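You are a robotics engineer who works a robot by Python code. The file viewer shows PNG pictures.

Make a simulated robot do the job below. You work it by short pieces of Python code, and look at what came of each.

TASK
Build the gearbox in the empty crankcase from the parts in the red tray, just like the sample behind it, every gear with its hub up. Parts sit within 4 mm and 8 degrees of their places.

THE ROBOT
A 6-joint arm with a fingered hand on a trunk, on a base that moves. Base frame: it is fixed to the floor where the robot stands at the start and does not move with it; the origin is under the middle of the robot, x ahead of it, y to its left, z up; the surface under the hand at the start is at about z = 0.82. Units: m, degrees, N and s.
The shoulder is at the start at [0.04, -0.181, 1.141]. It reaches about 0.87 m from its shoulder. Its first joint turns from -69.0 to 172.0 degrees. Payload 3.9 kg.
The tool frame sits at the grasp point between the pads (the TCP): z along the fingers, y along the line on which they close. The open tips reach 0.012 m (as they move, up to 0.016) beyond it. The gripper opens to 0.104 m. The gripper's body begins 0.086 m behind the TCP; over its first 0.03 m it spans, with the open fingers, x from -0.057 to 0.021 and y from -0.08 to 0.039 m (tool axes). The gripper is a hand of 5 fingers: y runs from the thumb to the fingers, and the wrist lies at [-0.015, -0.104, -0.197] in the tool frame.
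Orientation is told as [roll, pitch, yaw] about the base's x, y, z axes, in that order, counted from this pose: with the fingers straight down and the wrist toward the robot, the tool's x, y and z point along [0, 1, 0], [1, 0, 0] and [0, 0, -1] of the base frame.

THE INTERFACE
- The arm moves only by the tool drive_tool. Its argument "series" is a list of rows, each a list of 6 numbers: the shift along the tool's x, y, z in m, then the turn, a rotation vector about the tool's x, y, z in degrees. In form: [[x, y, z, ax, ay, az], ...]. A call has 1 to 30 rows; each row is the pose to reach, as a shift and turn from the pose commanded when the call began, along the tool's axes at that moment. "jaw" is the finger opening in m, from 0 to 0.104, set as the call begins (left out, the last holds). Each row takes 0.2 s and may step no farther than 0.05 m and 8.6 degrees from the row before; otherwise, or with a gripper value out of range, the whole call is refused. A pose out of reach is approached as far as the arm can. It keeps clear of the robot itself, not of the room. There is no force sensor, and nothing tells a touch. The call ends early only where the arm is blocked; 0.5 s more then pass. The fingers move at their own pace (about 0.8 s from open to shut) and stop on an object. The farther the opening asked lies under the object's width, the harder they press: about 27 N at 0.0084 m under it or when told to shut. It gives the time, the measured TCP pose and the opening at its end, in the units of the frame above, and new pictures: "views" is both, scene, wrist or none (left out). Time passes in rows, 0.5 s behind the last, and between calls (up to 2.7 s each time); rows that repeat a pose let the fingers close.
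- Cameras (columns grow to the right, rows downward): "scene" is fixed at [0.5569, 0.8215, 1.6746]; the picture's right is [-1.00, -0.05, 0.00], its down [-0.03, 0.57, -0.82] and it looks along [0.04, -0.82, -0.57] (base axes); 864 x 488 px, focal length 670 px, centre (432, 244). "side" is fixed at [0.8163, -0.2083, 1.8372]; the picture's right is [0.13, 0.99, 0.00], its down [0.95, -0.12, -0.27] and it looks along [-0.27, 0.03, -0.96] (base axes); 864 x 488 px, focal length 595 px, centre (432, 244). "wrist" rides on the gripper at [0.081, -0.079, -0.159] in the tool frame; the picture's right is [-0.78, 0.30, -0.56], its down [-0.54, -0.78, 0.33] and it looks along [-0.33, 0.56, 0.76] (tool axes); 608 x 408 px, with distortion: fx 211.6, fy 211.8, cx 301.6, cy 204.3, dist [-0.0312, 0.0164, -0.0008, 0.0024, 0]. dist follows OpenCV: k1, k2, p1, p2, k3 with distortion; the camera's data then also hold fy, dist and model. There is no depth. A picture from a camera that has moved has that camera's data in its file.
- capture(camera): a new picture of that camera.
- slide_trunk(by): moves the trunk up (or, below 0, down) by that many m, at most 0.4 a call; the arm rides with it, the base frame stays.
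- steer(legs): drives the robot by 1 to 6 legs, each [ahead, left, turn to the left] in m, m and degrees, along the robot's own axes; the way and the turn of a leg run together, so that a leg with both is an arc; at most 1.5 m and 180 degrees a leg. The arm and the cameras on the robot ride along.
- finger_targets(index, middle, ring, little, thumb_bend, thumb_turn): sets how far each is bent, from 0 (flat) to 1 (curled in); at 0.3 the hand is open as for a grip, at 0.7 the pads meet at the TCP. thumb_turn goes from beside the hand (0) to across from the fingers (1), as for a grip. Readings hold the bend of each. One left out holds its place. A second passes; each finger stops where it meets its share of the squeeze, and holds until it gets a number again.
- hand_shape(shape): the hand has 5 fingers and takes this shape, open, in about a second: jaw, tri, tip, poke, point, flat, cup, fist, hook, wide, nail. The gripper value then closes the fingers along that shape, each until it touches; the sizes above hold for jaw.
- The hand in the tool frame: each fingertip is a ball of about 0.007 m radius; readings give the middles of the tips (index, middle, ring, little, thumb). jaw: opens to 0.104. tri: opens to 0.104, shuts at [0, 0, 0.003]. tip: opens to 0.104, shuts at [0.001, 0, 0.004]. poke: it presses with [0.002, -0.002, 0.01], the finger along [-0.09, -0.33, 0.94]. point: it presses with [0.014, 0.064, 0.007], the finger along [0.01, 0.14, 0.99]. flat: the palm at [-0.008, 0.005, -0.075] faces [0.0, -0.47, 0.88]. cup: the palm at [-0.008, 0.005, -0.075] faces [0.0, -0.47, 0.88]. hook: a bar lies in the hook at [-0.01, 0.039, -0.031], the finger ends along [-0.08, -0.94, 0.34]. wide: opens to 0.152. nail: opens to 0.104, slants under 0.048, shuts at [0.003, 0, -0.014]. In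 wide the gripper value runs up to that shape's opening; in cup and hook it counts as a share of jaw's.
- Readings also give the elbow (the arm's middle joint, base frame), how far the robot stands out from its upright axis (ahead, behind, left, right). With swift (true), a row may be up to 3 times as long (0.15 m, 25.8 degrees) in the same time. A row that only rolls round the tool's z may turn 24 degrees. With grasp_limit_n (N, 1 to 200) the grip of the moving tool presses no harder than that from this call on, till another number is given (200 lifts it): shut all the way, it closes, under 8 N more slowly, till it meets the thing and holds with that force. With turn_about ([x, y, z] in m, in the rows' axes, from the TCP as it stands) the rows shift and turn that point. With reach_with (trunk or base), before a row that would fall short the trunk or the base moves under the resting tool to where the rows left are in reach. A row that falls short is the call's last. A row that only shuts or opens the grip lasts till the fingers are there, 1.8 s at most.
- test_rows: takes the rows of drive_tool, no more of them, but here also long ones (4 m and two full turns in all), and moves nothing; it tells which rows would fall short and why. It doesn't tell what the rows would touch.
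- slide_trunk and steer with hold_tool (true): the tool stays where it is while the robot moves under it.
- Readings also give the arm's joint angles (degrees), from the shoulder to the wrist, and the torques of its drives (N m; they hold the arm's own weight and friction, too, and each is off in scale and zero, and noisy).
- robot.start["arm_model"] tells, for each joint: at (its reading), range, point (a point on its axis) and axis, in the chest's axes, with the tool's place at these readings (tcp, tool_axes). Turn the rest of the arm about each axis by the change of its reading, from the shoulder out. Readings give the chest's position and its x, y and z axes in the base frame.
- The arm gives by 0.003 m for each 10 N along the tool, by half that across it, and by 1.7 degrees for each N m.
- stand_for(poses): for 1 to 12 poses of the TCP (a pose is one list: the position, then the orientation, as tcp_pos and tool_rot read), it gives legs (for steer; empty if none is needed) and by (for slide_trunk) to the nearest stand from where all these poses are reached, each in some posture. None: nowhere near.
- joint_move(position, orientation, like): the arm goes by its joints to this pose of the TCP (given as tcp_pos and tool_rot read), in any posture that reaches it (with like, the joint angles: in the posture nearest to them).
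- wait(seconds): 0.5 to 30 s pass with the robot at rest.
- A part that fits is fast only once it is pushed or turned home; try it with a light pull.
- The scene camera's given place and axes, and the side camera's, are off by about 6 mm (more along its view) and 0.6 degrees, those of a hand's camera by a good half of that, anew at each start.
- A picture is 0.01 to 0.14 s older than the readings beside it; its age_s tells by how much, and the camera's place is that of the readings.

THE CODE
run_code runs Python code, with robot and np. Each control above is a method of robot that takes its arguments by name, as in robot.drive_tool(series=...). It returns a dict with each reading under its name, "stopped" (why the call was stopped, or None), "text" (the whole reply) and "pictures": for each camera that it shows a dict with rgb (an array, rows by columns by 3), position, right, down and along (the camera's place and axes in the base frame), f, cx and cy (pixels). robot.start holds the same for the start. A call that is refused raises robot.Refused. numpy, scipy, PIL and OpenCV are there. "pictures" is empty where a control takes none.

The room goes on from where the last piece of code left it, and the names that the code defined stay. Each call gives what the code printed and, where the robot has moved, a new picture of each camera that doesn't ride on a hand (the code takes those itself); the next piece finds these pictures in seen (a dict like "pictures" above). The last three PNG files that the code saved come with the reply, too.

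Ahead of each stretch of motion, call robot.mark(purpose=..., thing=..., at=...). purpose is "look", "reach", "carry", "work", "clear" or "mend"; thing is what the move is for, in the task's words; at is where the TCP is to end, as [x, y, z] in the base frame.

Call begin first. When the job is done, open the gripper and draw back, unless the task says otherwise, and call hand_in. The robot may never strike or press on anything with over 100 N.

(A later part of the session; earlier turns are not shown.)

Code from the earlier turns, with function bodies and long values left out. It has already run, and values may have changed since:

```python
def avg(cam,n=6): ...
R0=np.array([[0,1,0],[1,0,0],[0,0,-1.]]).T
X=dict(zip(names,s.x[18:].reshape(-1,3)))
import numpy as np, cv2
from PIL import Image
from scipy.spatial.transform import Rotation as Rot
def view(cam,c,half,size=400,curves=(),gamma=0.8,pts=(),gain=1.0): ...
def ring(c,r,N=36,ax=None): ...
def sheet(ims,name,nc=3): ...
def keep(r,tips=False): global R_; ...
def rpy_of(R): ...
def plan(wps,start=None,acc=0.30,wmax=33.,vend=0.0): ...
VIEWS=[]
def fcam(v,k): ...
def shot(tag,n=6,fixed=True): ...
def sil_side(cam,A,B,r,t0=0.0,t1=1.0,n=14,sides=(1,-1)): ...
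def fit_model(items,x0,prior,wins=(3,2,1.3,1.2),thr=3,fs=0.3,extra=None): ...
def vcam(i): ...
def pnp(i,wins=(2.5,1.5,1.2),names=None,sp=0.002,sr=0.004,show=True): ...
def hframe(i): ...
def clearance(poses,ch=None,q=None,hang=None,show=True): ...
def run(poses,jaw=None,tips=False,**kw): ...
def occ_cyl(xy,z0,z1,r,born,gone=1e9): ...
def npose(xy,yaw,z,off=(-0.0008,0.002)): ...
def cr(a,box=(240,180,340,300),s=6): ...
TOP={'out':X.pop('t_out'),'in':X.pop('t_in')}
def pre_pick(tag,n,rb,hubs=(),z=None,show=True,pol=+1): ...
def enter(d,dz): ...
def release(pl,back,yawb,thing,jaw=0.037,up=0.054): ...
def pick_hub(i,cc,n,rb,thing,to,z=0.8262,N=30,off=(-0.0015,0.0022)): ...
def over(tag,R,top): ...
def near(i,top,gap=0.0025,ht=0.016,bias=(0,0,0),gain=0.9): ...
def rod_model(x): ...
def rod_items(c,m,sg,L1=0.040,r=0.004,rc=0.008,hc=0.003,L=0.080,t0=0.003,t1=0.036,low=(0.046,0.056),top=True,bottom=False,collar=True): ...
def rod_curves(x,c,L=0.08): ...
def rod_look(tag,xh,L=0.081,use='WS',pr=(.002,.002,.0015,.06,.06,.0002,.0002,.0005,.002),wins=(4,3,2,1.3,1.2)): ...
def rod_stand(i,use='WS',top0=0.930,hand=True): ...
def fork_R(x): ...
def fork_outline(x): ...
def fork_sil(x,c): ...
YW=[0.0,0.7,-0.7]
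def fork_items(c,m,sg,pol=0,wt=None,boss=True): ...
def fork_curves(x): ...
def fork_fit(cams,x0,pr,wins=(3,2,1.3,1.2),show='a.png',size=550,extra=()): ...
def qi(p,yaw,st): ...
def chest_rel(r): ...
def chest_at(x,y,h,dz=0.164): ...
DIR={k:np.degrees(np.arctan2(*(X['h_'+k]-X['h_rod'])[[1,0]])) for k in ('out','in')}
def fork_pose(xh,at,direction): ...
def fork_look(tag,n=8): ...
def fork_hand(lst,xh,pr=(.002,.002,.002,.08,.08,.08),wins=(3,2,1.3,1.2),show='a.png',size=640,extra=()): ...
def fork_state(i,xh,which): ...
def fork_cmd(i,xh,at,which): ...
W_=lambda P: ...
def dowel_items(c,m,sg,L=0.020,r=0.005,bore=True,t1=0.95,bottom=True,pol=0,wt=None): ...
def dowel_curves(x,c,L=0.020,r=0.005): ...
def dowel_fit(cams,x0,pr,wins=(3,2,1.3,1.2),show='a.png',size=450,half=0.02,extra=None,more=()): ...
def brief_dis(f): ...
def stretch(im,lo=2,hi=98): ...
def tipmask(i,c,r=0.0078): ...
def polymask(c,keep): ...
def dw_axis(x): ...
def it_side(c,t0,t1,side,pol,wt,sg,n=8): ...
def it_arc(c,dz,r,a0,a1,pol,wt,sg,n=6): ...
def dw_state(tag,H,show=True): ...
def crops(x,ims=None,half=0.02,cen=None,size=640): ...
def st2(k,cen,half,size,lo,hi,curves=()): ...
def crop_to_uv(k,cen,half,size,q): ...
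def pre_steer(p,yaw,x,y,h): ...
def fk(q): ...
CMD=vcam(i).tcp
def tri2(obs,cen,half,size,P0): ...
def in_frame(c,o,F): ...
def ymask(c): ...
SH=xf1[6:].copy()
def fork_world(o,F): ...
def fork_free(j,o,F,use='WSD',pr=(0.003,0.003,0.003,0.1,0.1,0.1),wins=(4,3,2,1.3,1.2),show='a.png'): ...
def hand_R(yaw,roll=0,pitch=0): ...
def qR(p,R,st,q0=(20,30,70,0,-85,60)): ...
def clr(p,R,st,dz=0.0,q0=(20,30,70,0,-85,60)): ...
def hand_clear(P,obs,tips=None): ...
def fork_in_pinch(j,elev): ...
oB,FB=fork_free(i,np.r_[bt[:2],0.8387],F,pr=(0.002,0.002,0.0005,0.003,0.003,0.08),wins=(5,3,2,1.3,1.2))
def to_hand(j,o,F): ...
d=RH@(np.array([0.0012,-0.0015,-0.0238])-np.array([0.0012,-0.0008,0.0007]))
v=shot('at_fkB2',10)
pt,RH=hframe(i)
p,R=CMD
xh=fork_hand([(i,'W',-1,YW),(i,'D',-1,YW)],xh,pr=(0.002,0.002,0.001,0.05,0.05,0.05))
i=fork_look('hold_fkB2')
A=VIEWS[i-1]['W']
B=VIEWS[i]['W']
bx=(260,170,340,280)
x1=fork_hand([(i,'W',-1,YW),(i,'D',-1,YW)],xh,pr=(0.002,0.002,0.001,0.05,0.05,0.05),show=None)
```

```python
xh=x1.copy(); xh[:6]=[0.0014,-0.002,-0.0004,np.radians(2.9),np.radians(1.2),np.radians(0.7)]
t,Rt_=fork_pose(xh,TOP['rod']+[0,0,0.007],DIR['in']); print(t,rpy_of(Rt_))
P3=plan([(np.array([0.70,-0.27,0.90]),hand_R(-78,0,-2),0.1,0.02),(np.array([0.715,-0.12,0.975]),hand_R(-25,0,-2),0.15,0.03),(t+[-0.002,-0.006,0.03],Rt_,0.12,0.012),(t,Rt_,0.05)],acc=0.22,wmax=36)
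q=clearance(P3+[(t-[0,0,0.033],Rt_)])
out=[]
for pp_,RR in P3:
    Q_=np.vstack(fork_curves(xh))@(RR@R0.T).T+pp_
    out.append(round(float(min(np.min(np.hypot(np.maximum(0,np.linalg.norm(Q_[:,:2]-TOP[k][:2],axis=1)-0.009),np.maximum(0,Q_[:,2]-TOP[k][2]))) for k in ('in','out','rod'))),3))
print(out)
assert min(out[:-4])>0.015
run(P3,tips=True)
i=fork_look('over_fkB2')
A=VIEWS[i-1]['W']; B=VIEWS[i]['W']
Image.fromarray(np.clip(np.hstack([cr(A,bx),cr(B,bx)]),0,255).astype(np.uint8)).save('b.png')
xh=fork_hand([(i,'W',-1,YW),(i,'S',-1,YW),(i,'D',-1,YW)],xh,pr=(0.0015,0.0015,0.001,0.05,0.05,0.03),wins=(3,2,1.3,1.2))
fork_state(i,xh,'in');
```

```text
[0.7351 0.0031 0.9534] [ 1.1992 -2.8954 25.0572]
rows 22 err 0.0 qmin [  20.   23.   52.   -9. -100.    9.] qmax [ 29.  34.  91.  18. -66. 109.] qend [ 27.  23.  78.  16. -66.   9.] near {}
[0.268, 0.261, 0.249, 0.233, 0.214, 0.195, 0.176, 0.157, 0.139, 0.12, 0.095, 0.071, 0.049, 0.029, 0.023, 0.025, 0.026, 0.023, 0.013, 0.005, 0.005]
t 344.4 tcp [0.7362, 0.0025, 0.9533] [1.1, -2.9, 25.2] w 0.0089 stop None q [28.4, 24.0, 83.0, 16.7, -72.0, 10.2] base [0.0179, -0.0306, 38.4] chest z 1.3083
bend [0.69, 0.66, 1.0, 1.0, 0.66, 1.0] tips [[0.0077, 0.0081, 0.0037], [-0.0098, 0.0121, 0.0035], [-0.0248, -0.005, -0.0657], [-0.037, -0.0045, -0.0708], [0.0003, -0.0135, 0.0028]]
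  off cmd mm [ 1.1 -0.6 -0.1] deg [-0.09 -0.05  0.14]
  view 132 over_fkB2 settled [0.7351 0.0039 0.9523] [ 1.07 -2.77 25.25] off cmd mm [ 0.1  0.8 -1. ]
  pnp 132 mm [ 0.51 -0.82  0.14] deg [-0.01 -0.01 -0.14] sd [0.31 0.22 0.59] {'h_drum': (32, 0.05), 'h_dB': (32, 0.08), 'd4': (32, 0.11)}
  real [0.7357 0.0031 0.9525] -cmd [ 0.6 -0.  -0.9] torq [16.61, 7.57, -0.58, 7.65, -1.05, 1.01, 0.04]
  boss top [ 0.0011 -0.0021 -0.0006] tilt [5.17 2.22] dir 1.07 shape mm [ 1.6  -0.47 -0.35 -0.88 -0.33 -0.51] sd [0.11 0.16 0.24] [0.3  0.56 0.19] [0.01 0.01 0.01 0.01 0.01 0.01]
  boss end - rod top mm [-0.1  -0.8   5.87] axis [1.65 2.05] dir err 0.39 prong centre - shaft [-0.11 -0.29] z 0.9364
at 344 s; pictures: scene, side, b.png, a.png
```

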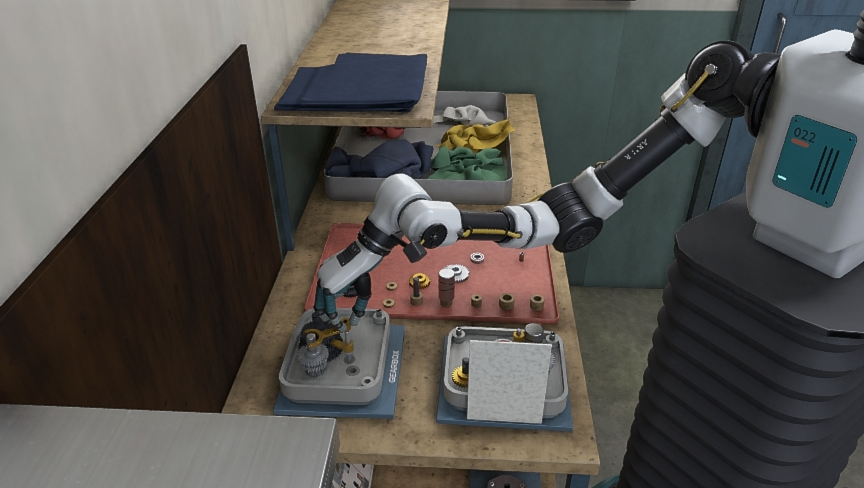

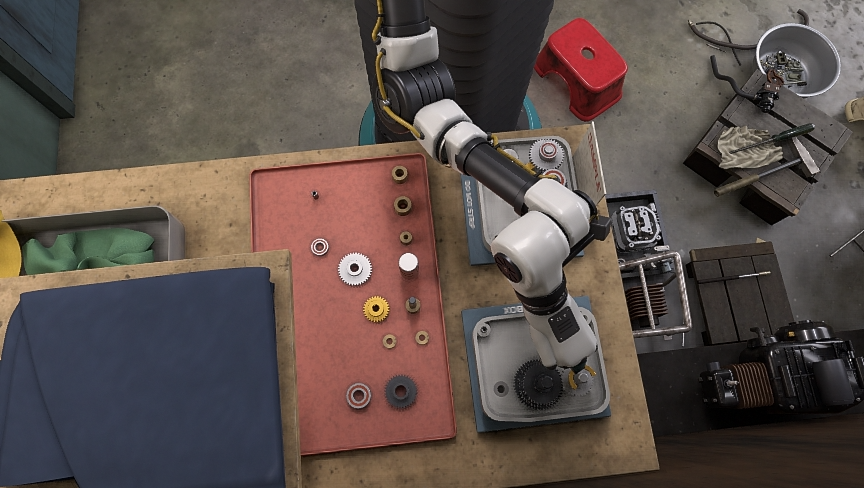

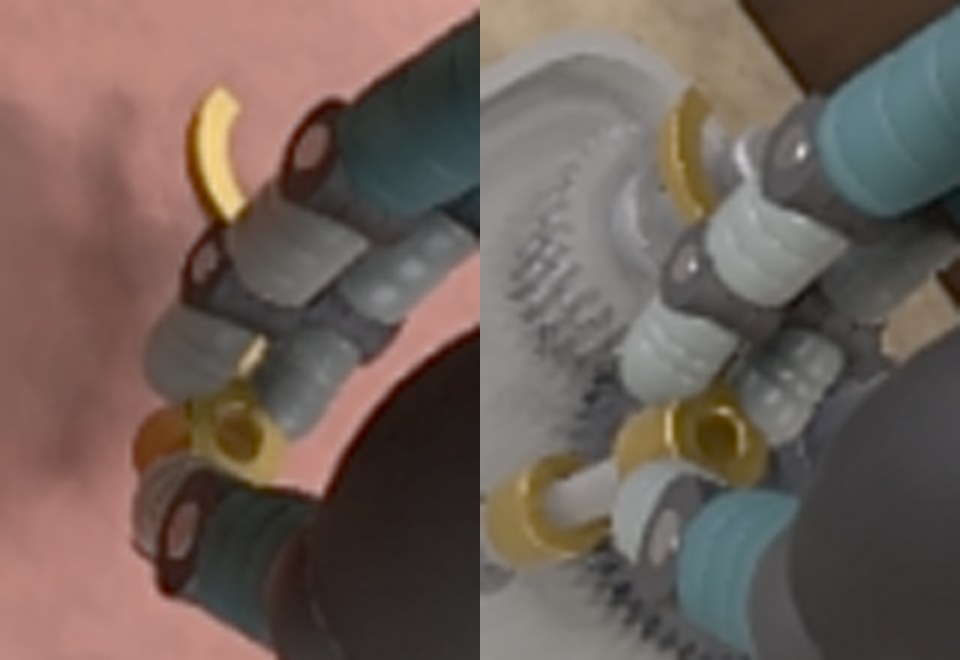

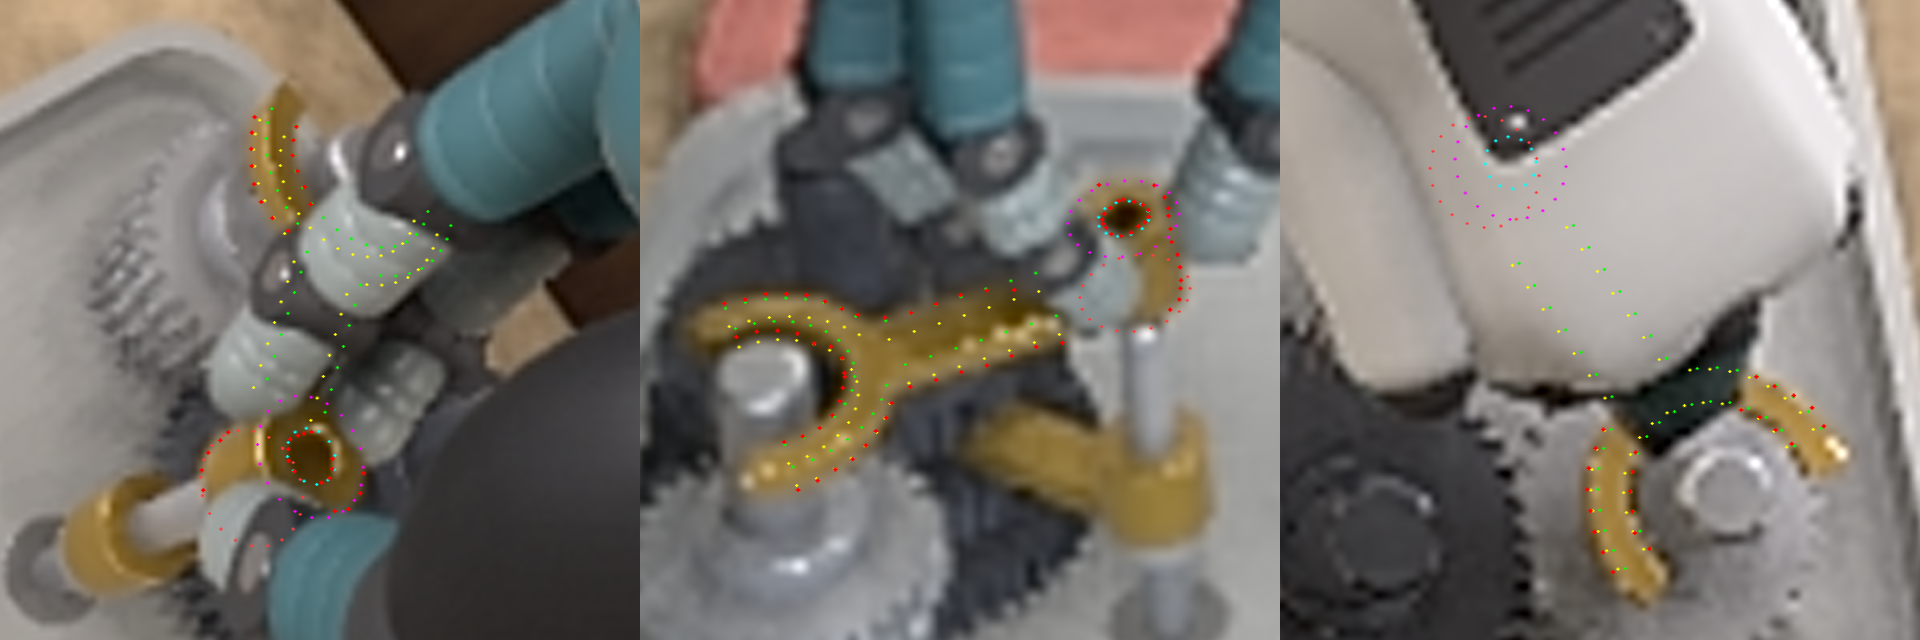

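```python
def rodtop(lst):
    it=[]
    base=np.r_[X['h_rod'][:2],0.858]
    AB=lambda x:(base+(np.r_[x[:2],0.93]-base)*(0.909-0.858)/(0.93-0.858),np.r_[x[:2],0.93])
    cams=[]
    for j,k in lst:
        c=vcam(j) if k=='W' else fcam(VIEWS[j],k); cams.append(c)
        it.append((c,None,lambda x,c:sil_side(c,*AB(x),0.004+x[2],0.25,0.85,8),0,None,0.3))
    x,sd,st_,E=fit_model(it,[*TOP['rod'][:2],-0.0002],[0.002,0.002,0.0002],(2,1.3,1.2),2)
    print(lst,np.round((x[:2]-TOP['rod'][:2])*1000,2),np.round(sd*1000,2),st_)
    return x,cams,E
x,cams,E=rodtop([(119,'W'),(132,'S'),(123,'S')])
rodtop([(111,'W'),(111,'S')]); rodtop([(132,'S'),(132,'W')])
sheet([view(c,TOP['rod']-[0,0,0.008],0.02,400,[ring(TOP['rod']-[0,0,0.0005],0.0038,16)],gain=1.1) for c in cams+[vcam(132),fcam(VIEWS[123],'D'),fcam(VIEWS[131],'D')]],'a.png',3)
```

```text
[(119, 'W'), (132, 'S'), (123, 'S')] [-0.52 -0.21] [0.14 0.1  0.07] [(16, 0.23), (14, 0.27), (10, 0.53)]
[(111, 'W'), (111, 'S')] [-1.14  0.2 ] [0.24 0.14 0.07] [(15, 0.07), (11, 0.37)]
[(132, 'S'), (132, 'W')] [-0.37 -0.05] [0.19 0.15 0.08] [(14, 0.32), (12, 0.41)]
at 344 s; pictures: a.png
```

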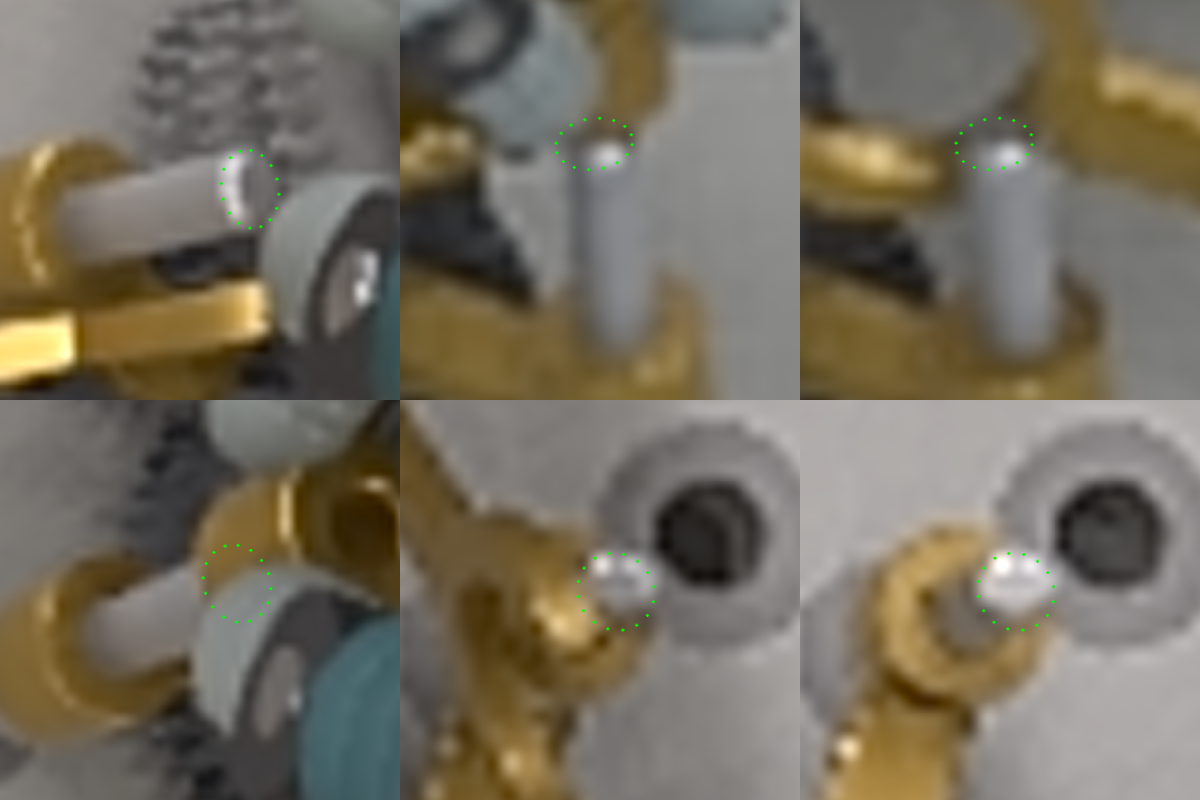

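```python
TOP['rod']=np.array([0.7365,0.0019,0.930])
pc,Rc=fork_cmd(i,xh,TOP['rod']+[0,0,0.002],'in')
run(plan([(pc+[0,0,0.002],Rc,0.02,0.002),(pc,Rc,0.015)]))
i=fork_look('near_fkB2')
xh=fork_hand([(i,'W',-1,YW),(i,'S',-1,YW),(i,'D',-1,YW)],xh,pr=(0.0007,0.0007,0.0005,0.02,0.02,0.01),wins=(2,1.3,1.2))
fork_state(i,xh,'in');
```

```text
t 345.2 tcp [0.7317, 0.0035, 0.9508] [2.3, -5.3, 24.6] w 0.0089 stop None q [25.8, 24.6, 85.1, 17.2, -69.0, 12.2] base [0.0179, -0.0306, 38.4] chest z 1.3082
  off cmd mm [-2.3  0.2  1.3] deg [-0.04 -0.06  0.03]
  view 133 near_fkB2 settled [0.7337 0.0048 0.9503] [ 2.32 -5.32 24.62] off cmd mm [-0.3  1.5  0.8]
  pnp 133 mm [-0.45 -1.31  0.02] deg [ 0.01 -0.   -0.02] sd [0.31 0.22 0.58] {'h_drum': (32, 0.06), 'h_dB': (32, 0.06), 'd4': (32, 0.11)}
  real [0.7332 0.0035 0.9503] -cmd [-0.8  0.2  0.8] torq [15.96, 7.88, -0.49, 7.6, -0.93, 1.04, 0.07]
  boss top [ 0.0013 -0.0024 -0.0009] tilt [5.23 2.31] dir 1.34 shape mm [ 1.6  -0.47 -0.35 -0.88 -0.33 -0.51] sd [0.11 0.14 0.2 ] [0.26 0.51 0.18] [0.01 0.01 0.01 0.01 0.01 0.01]
  boss end - rod top mm [-0.98  0.06  3.49] axis [-0.11 -0.08] dir err 0.25 prong centre - shaft [-1.68  0.35] z 0.9366
at 345 s; pictures: scene, side, a.png
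```

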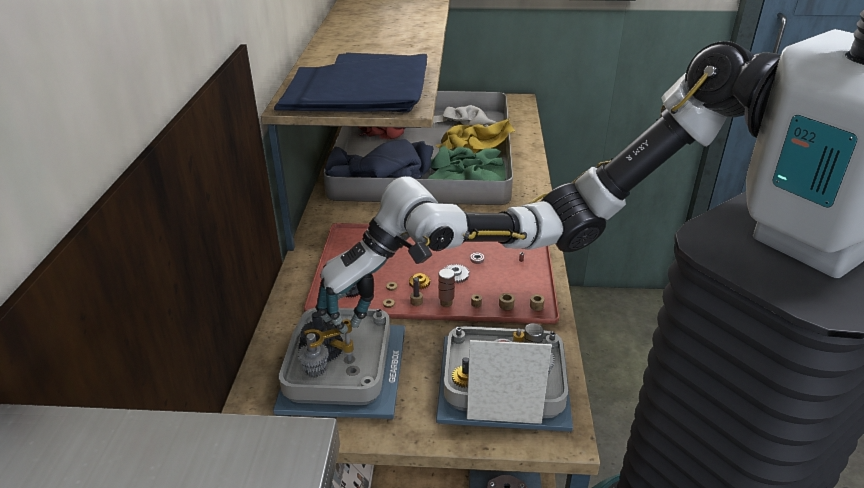

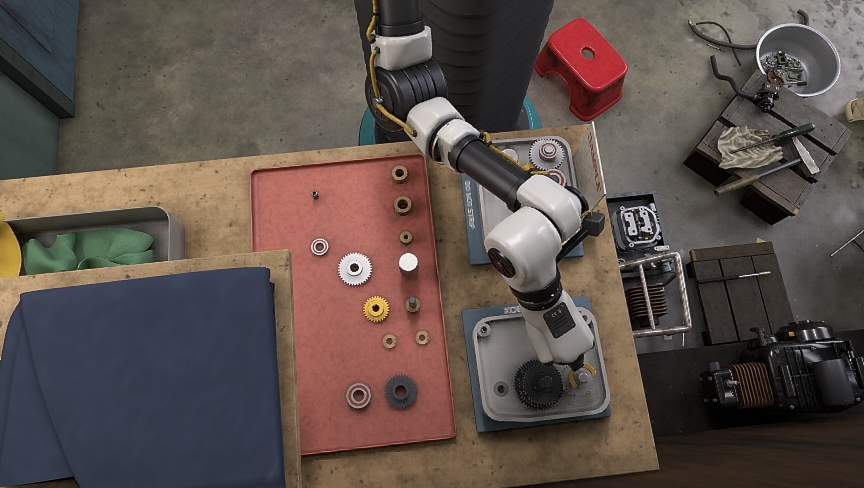

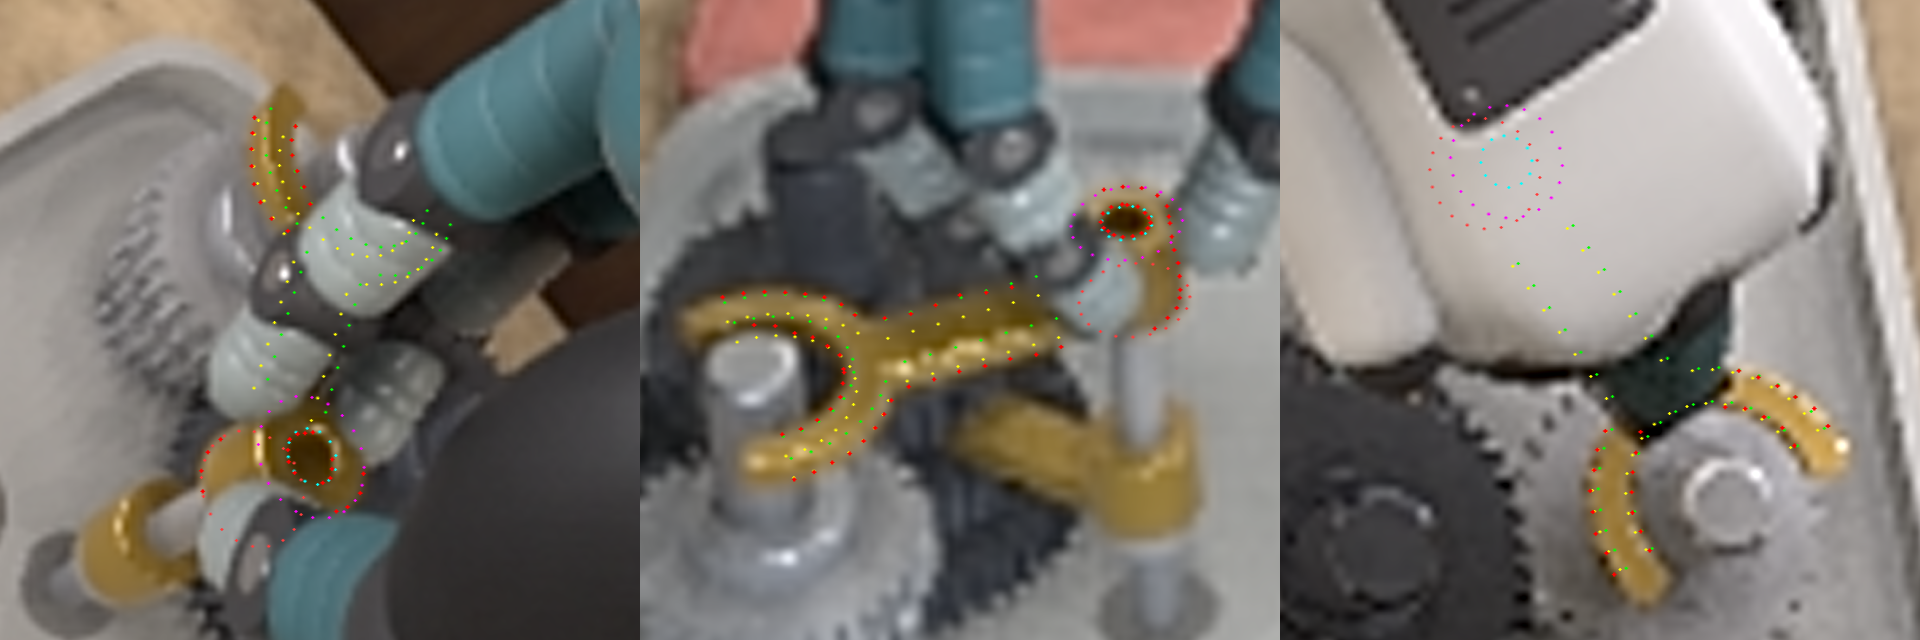

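```python
enter((0.0007,-0.0001),0.0095)
i=fork_look('on_fkB2')
xo=xh.copy()
xh=fork_hand([(i,'W',-1,YW),(i,'S',-1,YW),(i,'D',-1,YW)],xh,pr=(0.001,0.001,0.002,0.03,0.03,0.02),wins=(3,2,1.3,1.2))
fork_state(i,xh,'in');
```

```text
t 346.3 tcp [0.7346, 0.0035, 0.942] [2.4, -5.4, 24.6] w 0.0089 stop None q [25.8, 24.3, 83.6, 17.1, -67.4, 11.8] base [0.0179, -0.0306, 38.4] chest z 1.3082
  off cmd mm [-0.1  0.3  2. ] deg [ 0.09 -0.11  0.04]
  view 134 on_fkB2 settled [0.7351 0.0051 0.941 ] [ 2.26 -5.25 24.61] off cmd mm [0.4 1.8 0.9]
  pnp 134 mm [ 0.45 -1.29 -0.18] deg [-0.01 -0.04 -0.04] sd [0.29 0.19 0.57] {'h_drum': (32, 0.09), 'h_dB': (32, 0.07), 'd4': (32, 0.09)}
  real [0.7355 0.0038 0.9408] -cmd [0.8 0.5 0.8] torq [15.88, 7.05, -0.74, 7.29, -0.94, 1.06, 0.06]
  boss top [ 0.0012 -0.0023 -0.0004] tilt [5.89 0.59] dir 0.79 shape mm [ 1.6  -0.47 -0.35 -0.87 -0.33 -0.51] sd [0.11 0.16 0.23] [0.29 0.62 0.19] [0.01 0.01 0.01 0.01 0.01 0.01]
  boss end - rod top mm [ 0.78  0.69 -5.6 ] axis [ 1.21 -1.25] dir err -0.22 prong centre - shaft [0.37 0.47] z 0.9268
at 346 s; pictures: scene, side, a.png
```

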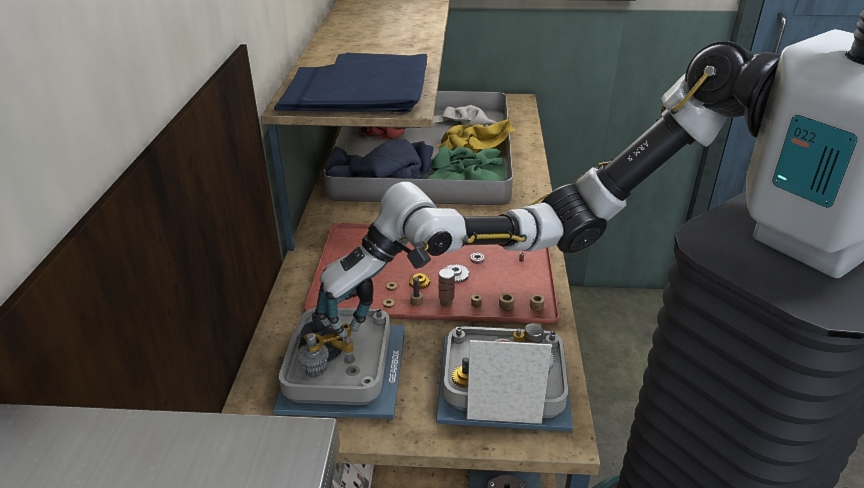

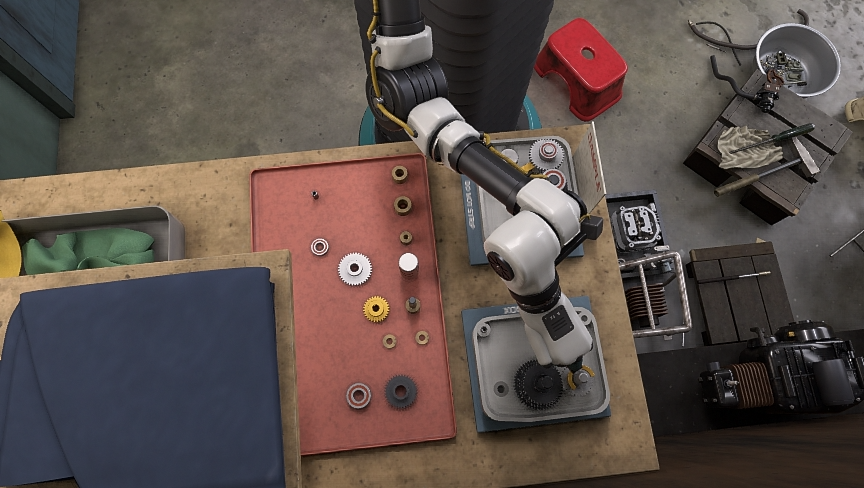

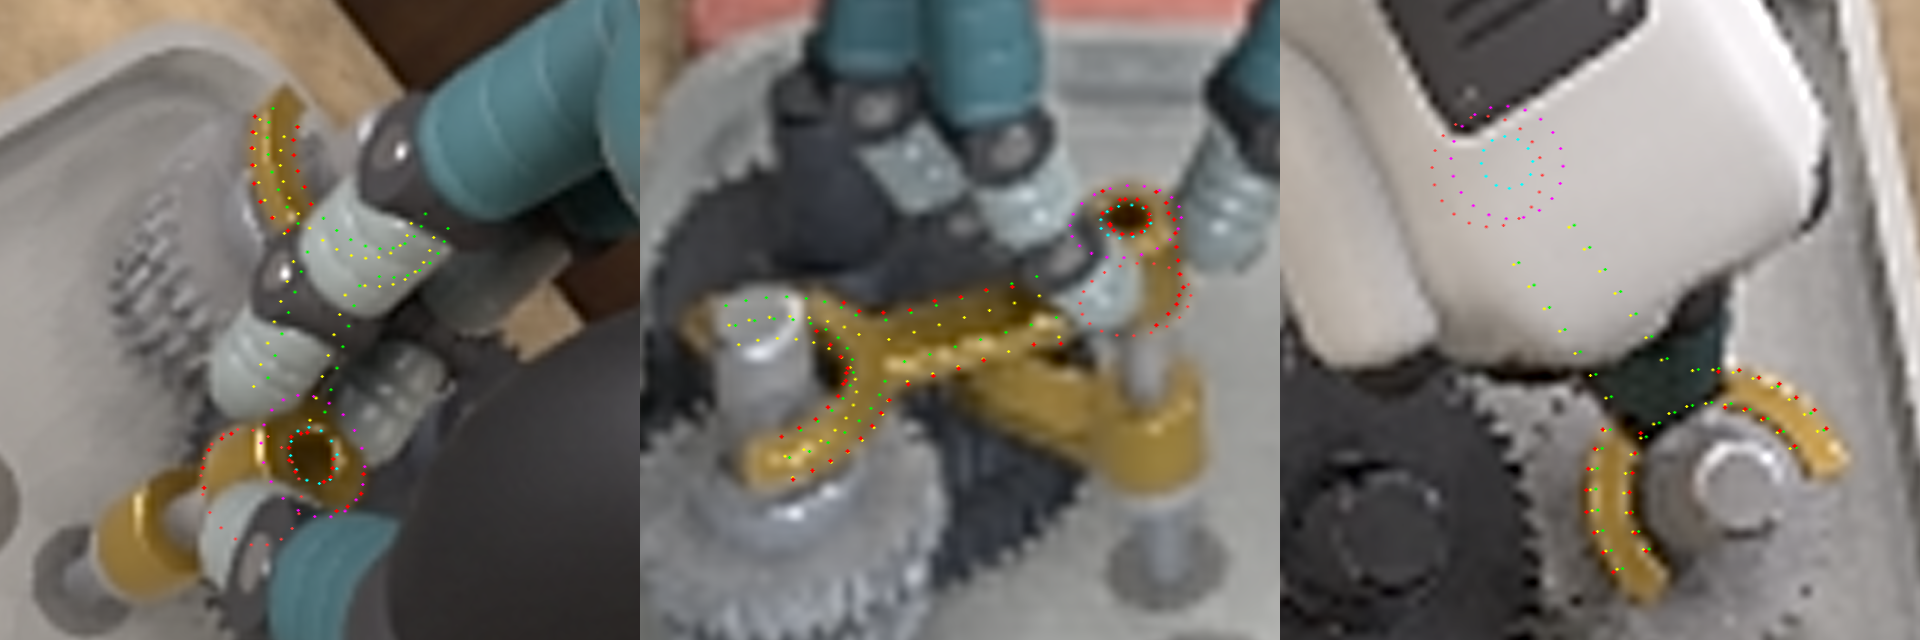

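```python
p,R=CMD
d=np.array([-0.0005,-0.0005,0])
run([(p+d*min(1,z/0.006)-[0,0,z],R) for z in (0.003,0.007,0.0095,0.0115,0.0135,0.0155)])
i=fork_look('down_fkB2')
xh=fork_hand([(i,'W',-1,YW),(i,'S',-1,YW),(i,'D',-1,YW)],xh,pr=(0.001,0.001,0.002,0.05,0.05,0.02),wins=(3,2,1.3,1.2))
fork_state(i,xh,'in');
```

```text
t 348.0 tcp [0.7348, 0.0027, 0.9262] [2.4, -5.4, 24.6] w 0.0088 stop None q [24.9, 23.8, 82.0, 16.8, -65.1, 11.4] base [0.0179, -0.0306, 38.4] chest z 1.3083
  off cmd mm [ 0.6 -0.   1.7] deg [ 0.09 -0.11  0.04]
  view 135 down_fkB2 settled [0.7353 0.0037 0.9248] [ 2.3  -5.2  24.56] off cmd mm [1.1 1.  0.3]
  pnp 135 mm [-0.51 -0.72  0.24] deg [ 0.01 -0.06  0.01] sd [0.25 0.16 0.52] {'h_drum': (32, 0.07), 'h_dB': (32, 0.1), 'd4': (32, 0.11)}
  real [0.7348 0.003  0.9251] -cmd [0.6 0.3 0.5] torq [16.36, 6.95, -0.55, 7.44, -1.02, 0.96, 0.06]
  boss top [ 0.0009 -0.0018 -0.001 ] tilt [5.38 1.65] dir 0.37 shape mm [ 1.6  -0.47 -0.35 -0.87 -0.33 -0.51] sd [0.12 0.18 0.28] [0.31 0.7  0.19] [0.01 0.01 0.01 0.01 0.01 0.01]
  boss end - rod top mm [ -0.18   0.03 -21.91] axis [ 0.35 -0.54] dir err -0.71 prong centre - shaft [-0.41 -0.62] z 0.911
at 348 s; pictures: scene, side, a.png
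```

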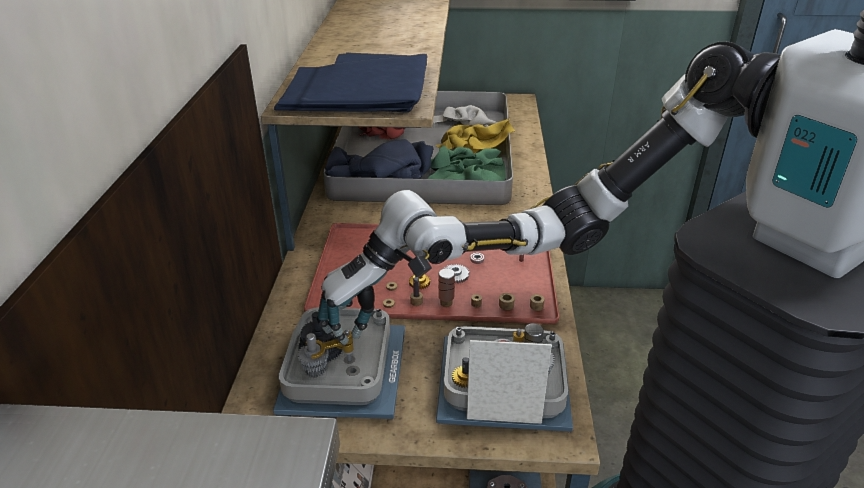

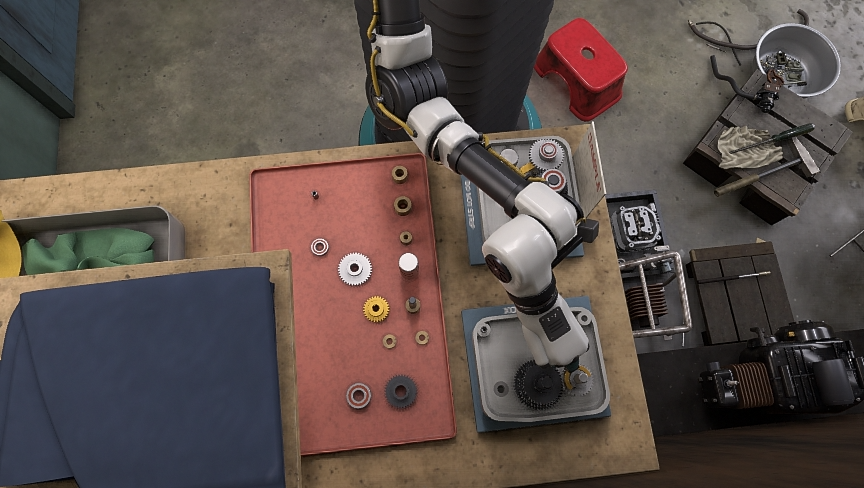

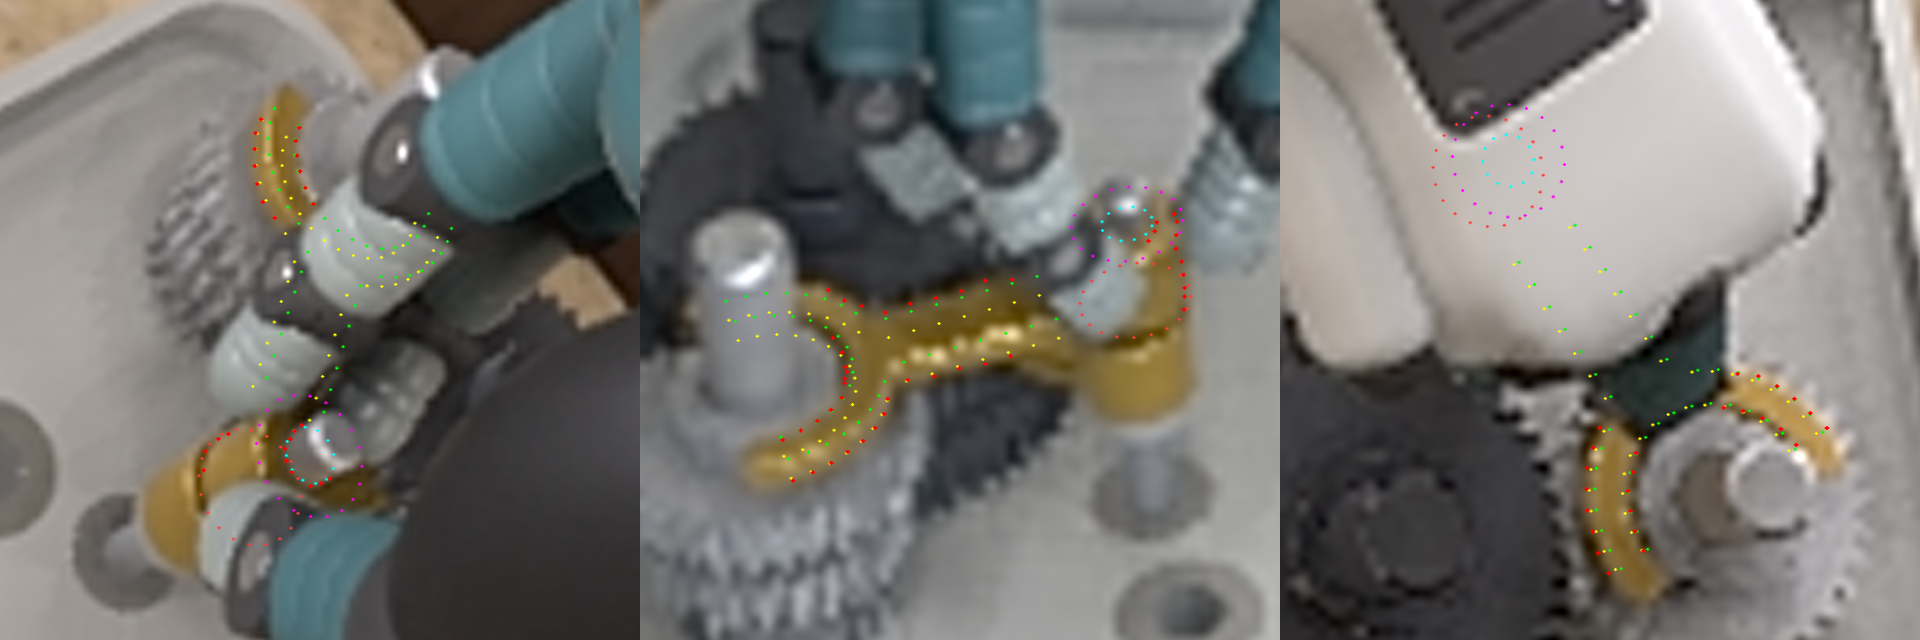

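```python
p,R=CMD
pl=p-[0,0,0.0025]
run([(pl,R)])
robot.mark(purpose='clear',thing='upper shift fork',at=[0.745,-0.09,0.97])
P=plan([(pl+[-0.002,-0.001,0.048],R,0.08,0.01),(np.array([0.745,-0.09,0.972]),0,0.15)])
clearance(P)
run([(pl,R)]*2+P,jaw=0.024)
v=shot('forkB_free',10); i=len(VIEWS)-1; v['S']=avg('scene',10); v['D']=avg('side',10); pnp(i)
F=Rot.from_euler('z',DIR['in'],degrees=True).as_matrix()
o2,F2=fork_free(i,np.r_[TOP['rod'][:2],0.9213],F,pr=(0.002,0.002,0.003,0.05,0.05,0.05),wins=(2,1.3,1.2))
```

```text
t 348.7 tcp [0.7343, 0.0022, 0.9233] [2.4, -5.4, 24.6] w 0.0089 stop None q [24.7, 23.7, 81.8, 16.8, -64.6, 11.4] base [0.0179, -0.0306, 38.4] chest z 1.3082
  off cmd mm [ 0.1 -0.5  1.3] deg [ 0.09 -0.11  0.04]
rows 8 err 0.0 qmin [ 25.  24.  82.   9. -80.  11.] qmax [ 26.  31.  87.  18. -65.  33.] qend [ 26.  31.  84.   9. -80.  33.] near {}
t 351.8 tcp [0.7453, -0.0886, 0.9731] [-0.2, -0.1, 0.1] w 0.0241 stop None q [25.7, 31.1, 85.6, 8.9, -80.6, 33.5] base [0.0179, -0.0306, 38.4] chest z 1.3083
  off cmd mm [0.3 1.4 1.1] deg [-0.2 -0.1  0.1]
  view 136 forkB_free settled [ 0.7457 -0.0892  0.9717] [-0.07 -0.    0.04] off cmd mm [ 0.7  0.8 -0.3]
  pnp 136 mm [-0.55  0.27  0.57] deg [-0.03 -0.07 -0.05] sd [0.17 0.17 0.17] {'h_kick': (32, 0.09), 'h_drum': (32, 0.12), 'h_dB': (32, 0.16), 'gold': (32, 0.1), 'ringA': (32, 0.06), 'ringB': (32, 0.09), 'bL': (32, 0.09)}
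  boss top [ 0.0004 -0.0001  0.003 ] tilt [ 3.81 -0.67] dir -1.03 shape mm [ 1.6  -0.47 -0.36 -0.88 -0.32 -0.51] sd [0.09 0.08 0.23] [0.27 0.44 0.1 ] [0.01 0.01 0.01 0.01 0.01 0.01]
  top [0.7369 0.002  0.9243] arm [ 0.906  0.418 -0.066] axis [0.065 0.018 0.998]
at 352 s; pictures: scene, side, a.png
```

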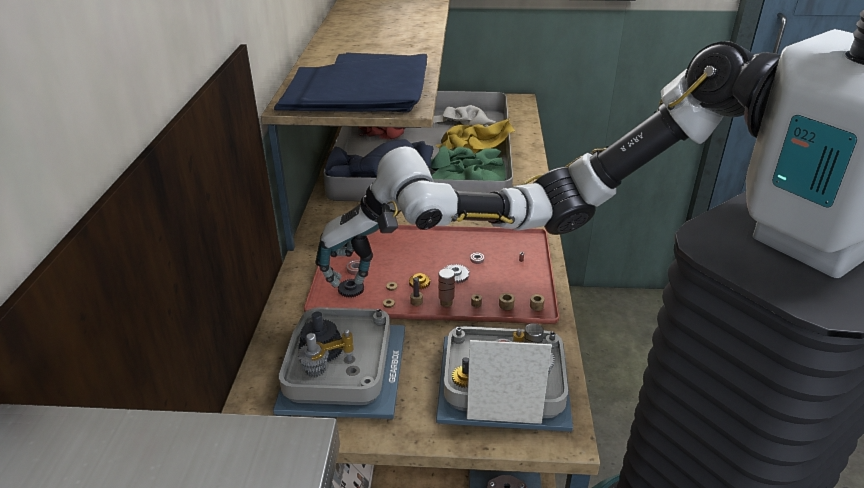

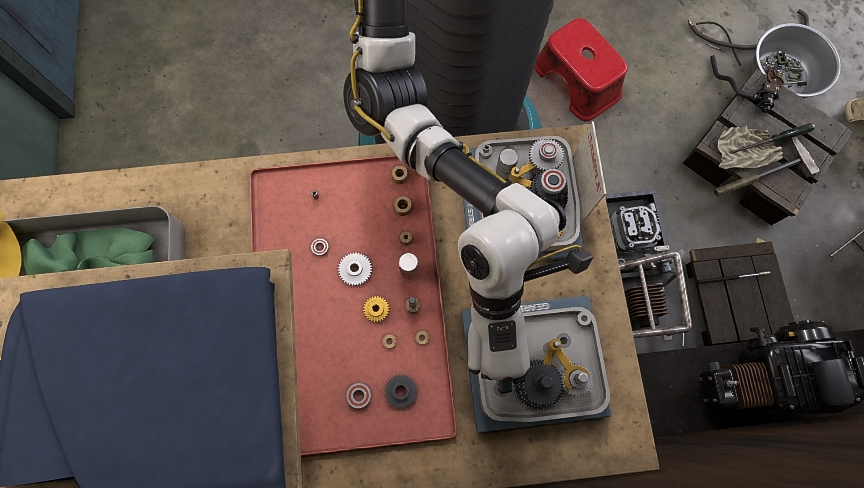

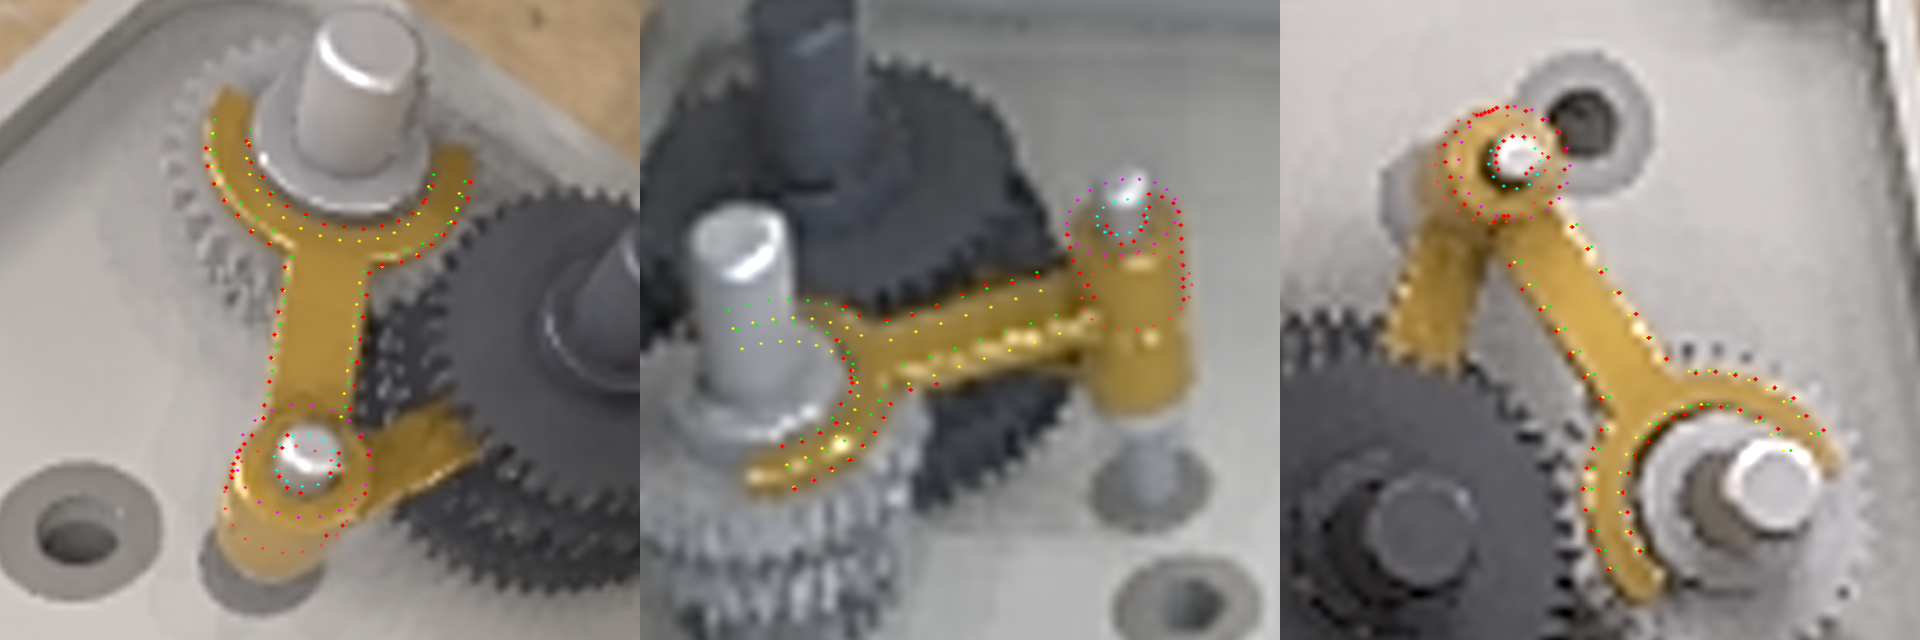

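```python
F=Rot.from_euler('z',DIR['in']-0.8,degrees=True).as_matrix()
SH0=SH.copy(); SH[0]=0.0005
cur=fork_world(np.r_[0.7367,0.002,0.9213],F)+[ring([0.7367,0.002,0.8893],0.0087,20)]
SH[:]=SH0
sheet([view(k,np.array([0.755,0.012,0.908]),0.045,700,cur,gain=1.2) for k in (vcam(i),fcam(v,'S'))],'a.png',2)
```

```text
at 352 s; pictures: a.png
```

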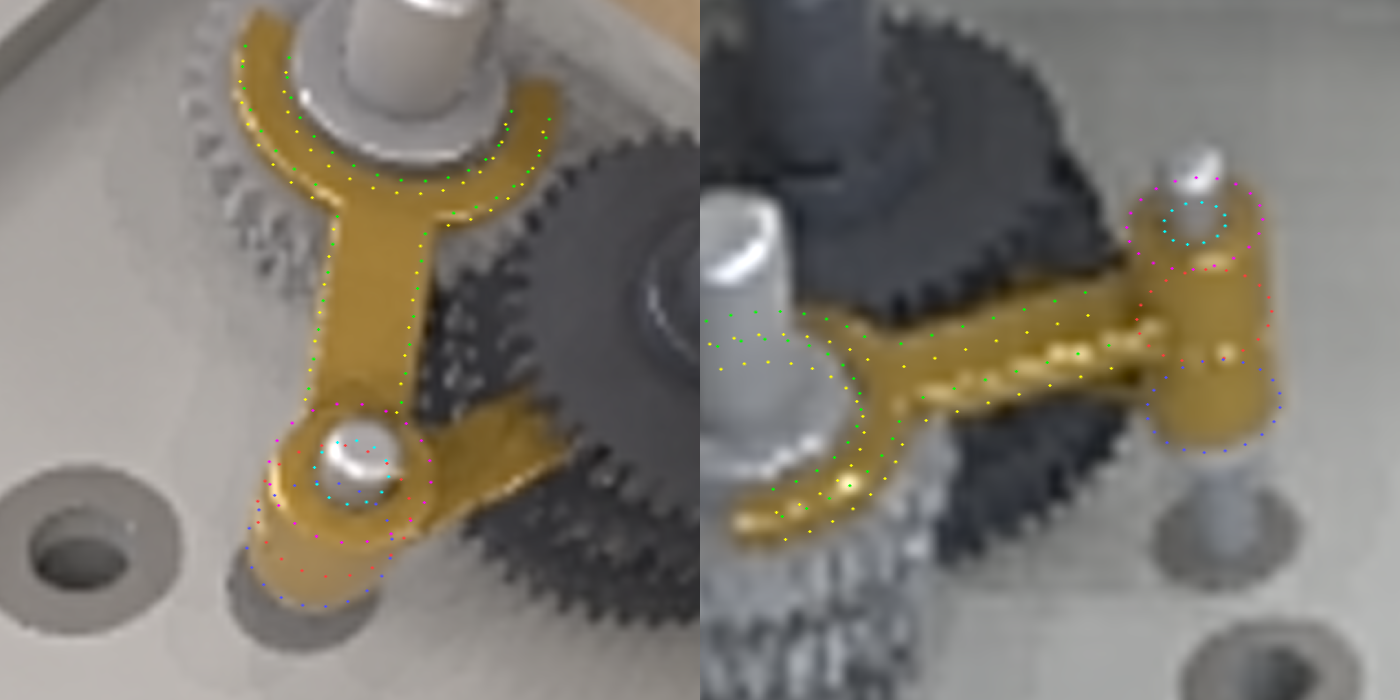

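```python
occ_cyl(TOP['rod'][:2],0.886,0.93,0.009,136)
robot.mark(purpose='reach',thing='fourth dark gear',at=[0.7717,-0.244,0.826])
keep(robot.hand_shape(shape='nail'))
yaw=-12
t=npose(X['d4'],yaw,0.848)
P=plan([(np.array([0.762,-0.19,0.93]),yaw*0.7,0.2,0.03),(t+[0,0.002,0.03],yaw,0.15,0.015),(t,yaw,0.07)])
clearance(P+[(t-[0,0,0.022],P[-1][1])])
run(P,jaw=0.037,grasp_limit_n=30,tips=True)
i,cc=pre_pick('pre_d4','d4',0.0091,((0.013,0.0),(0.013,0.008),(0.0275,0.008)))
```

```text
t 352.7 tcp [0.7452, -0.0887, 0.9731] [-0.2, -0.1, 0.1] w 0.0968 stop None q [25.6, 31.1, 85.6, 8.9, -80.6, 33.4] base [0.0179, -0.0306, 38.4] chest z 1.3082
rows 11 err 0.0 qmin [ 17.  32.  55.  10. -79.  34.] qmax [ 25.  42.  84.  17. -50.  42.] qend [ 20.  38.  55.  13. -50.  39.] near {'table': (0.016, 10, 3)}
t 355.2 tcp [0.7703, -0.2474, 0.8485] [0.2, 0.3, -11.8] w 0.0368 stop None q [16.6, 40.5, 62.4, 15.6, -54.7, 40.9] base [0.0179, -0.0306, 38.4] chest z 1.3078
bend [0.66, 0.93, 0.95, 0.96, 0.46, 1.0] tips [[0.0021, 0.0258, -0.0143], [-0.0093, -0.0037, -0.0474], [-0.0251, -0.0077, -0.0548], [-0.036, -0.0081, -0.0619], [0.0004, -0.0259, -0.0141]]
  off cmd mm [-1.7 -1.3  0.5] deg [0.26 0.25 0.2 ]
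  view 137 pre_d4 settled [ 0.7718 -0.2458  0.8471] [  0.19   0.31 -11.65] off cmd mm [-0.3  0.3 -0.9]
  pnp 137 mm [-0.86 -0.47  0.51] deg [-0.1  -0.1  -0.08] sd [0.08 0.09 0.18] {'h_kick': (32, 0.19), 'd4': (29, 0.24), 'ringA': (32, 0.23), 'ringB': (32, 0.35)}
  real [ 0.7709 -0.2462  0.8476] -cmd [-1.1 -0.1 -0.4] part [ 0.7719 -0.2439  0.8387] vs X mm [0.26 0.02 0.  ] r 0.0092 [(40, 0.15)] in hand [ 0.6  2.4 -8.9]
at 355 s; pictures: scene, side, a.png
```

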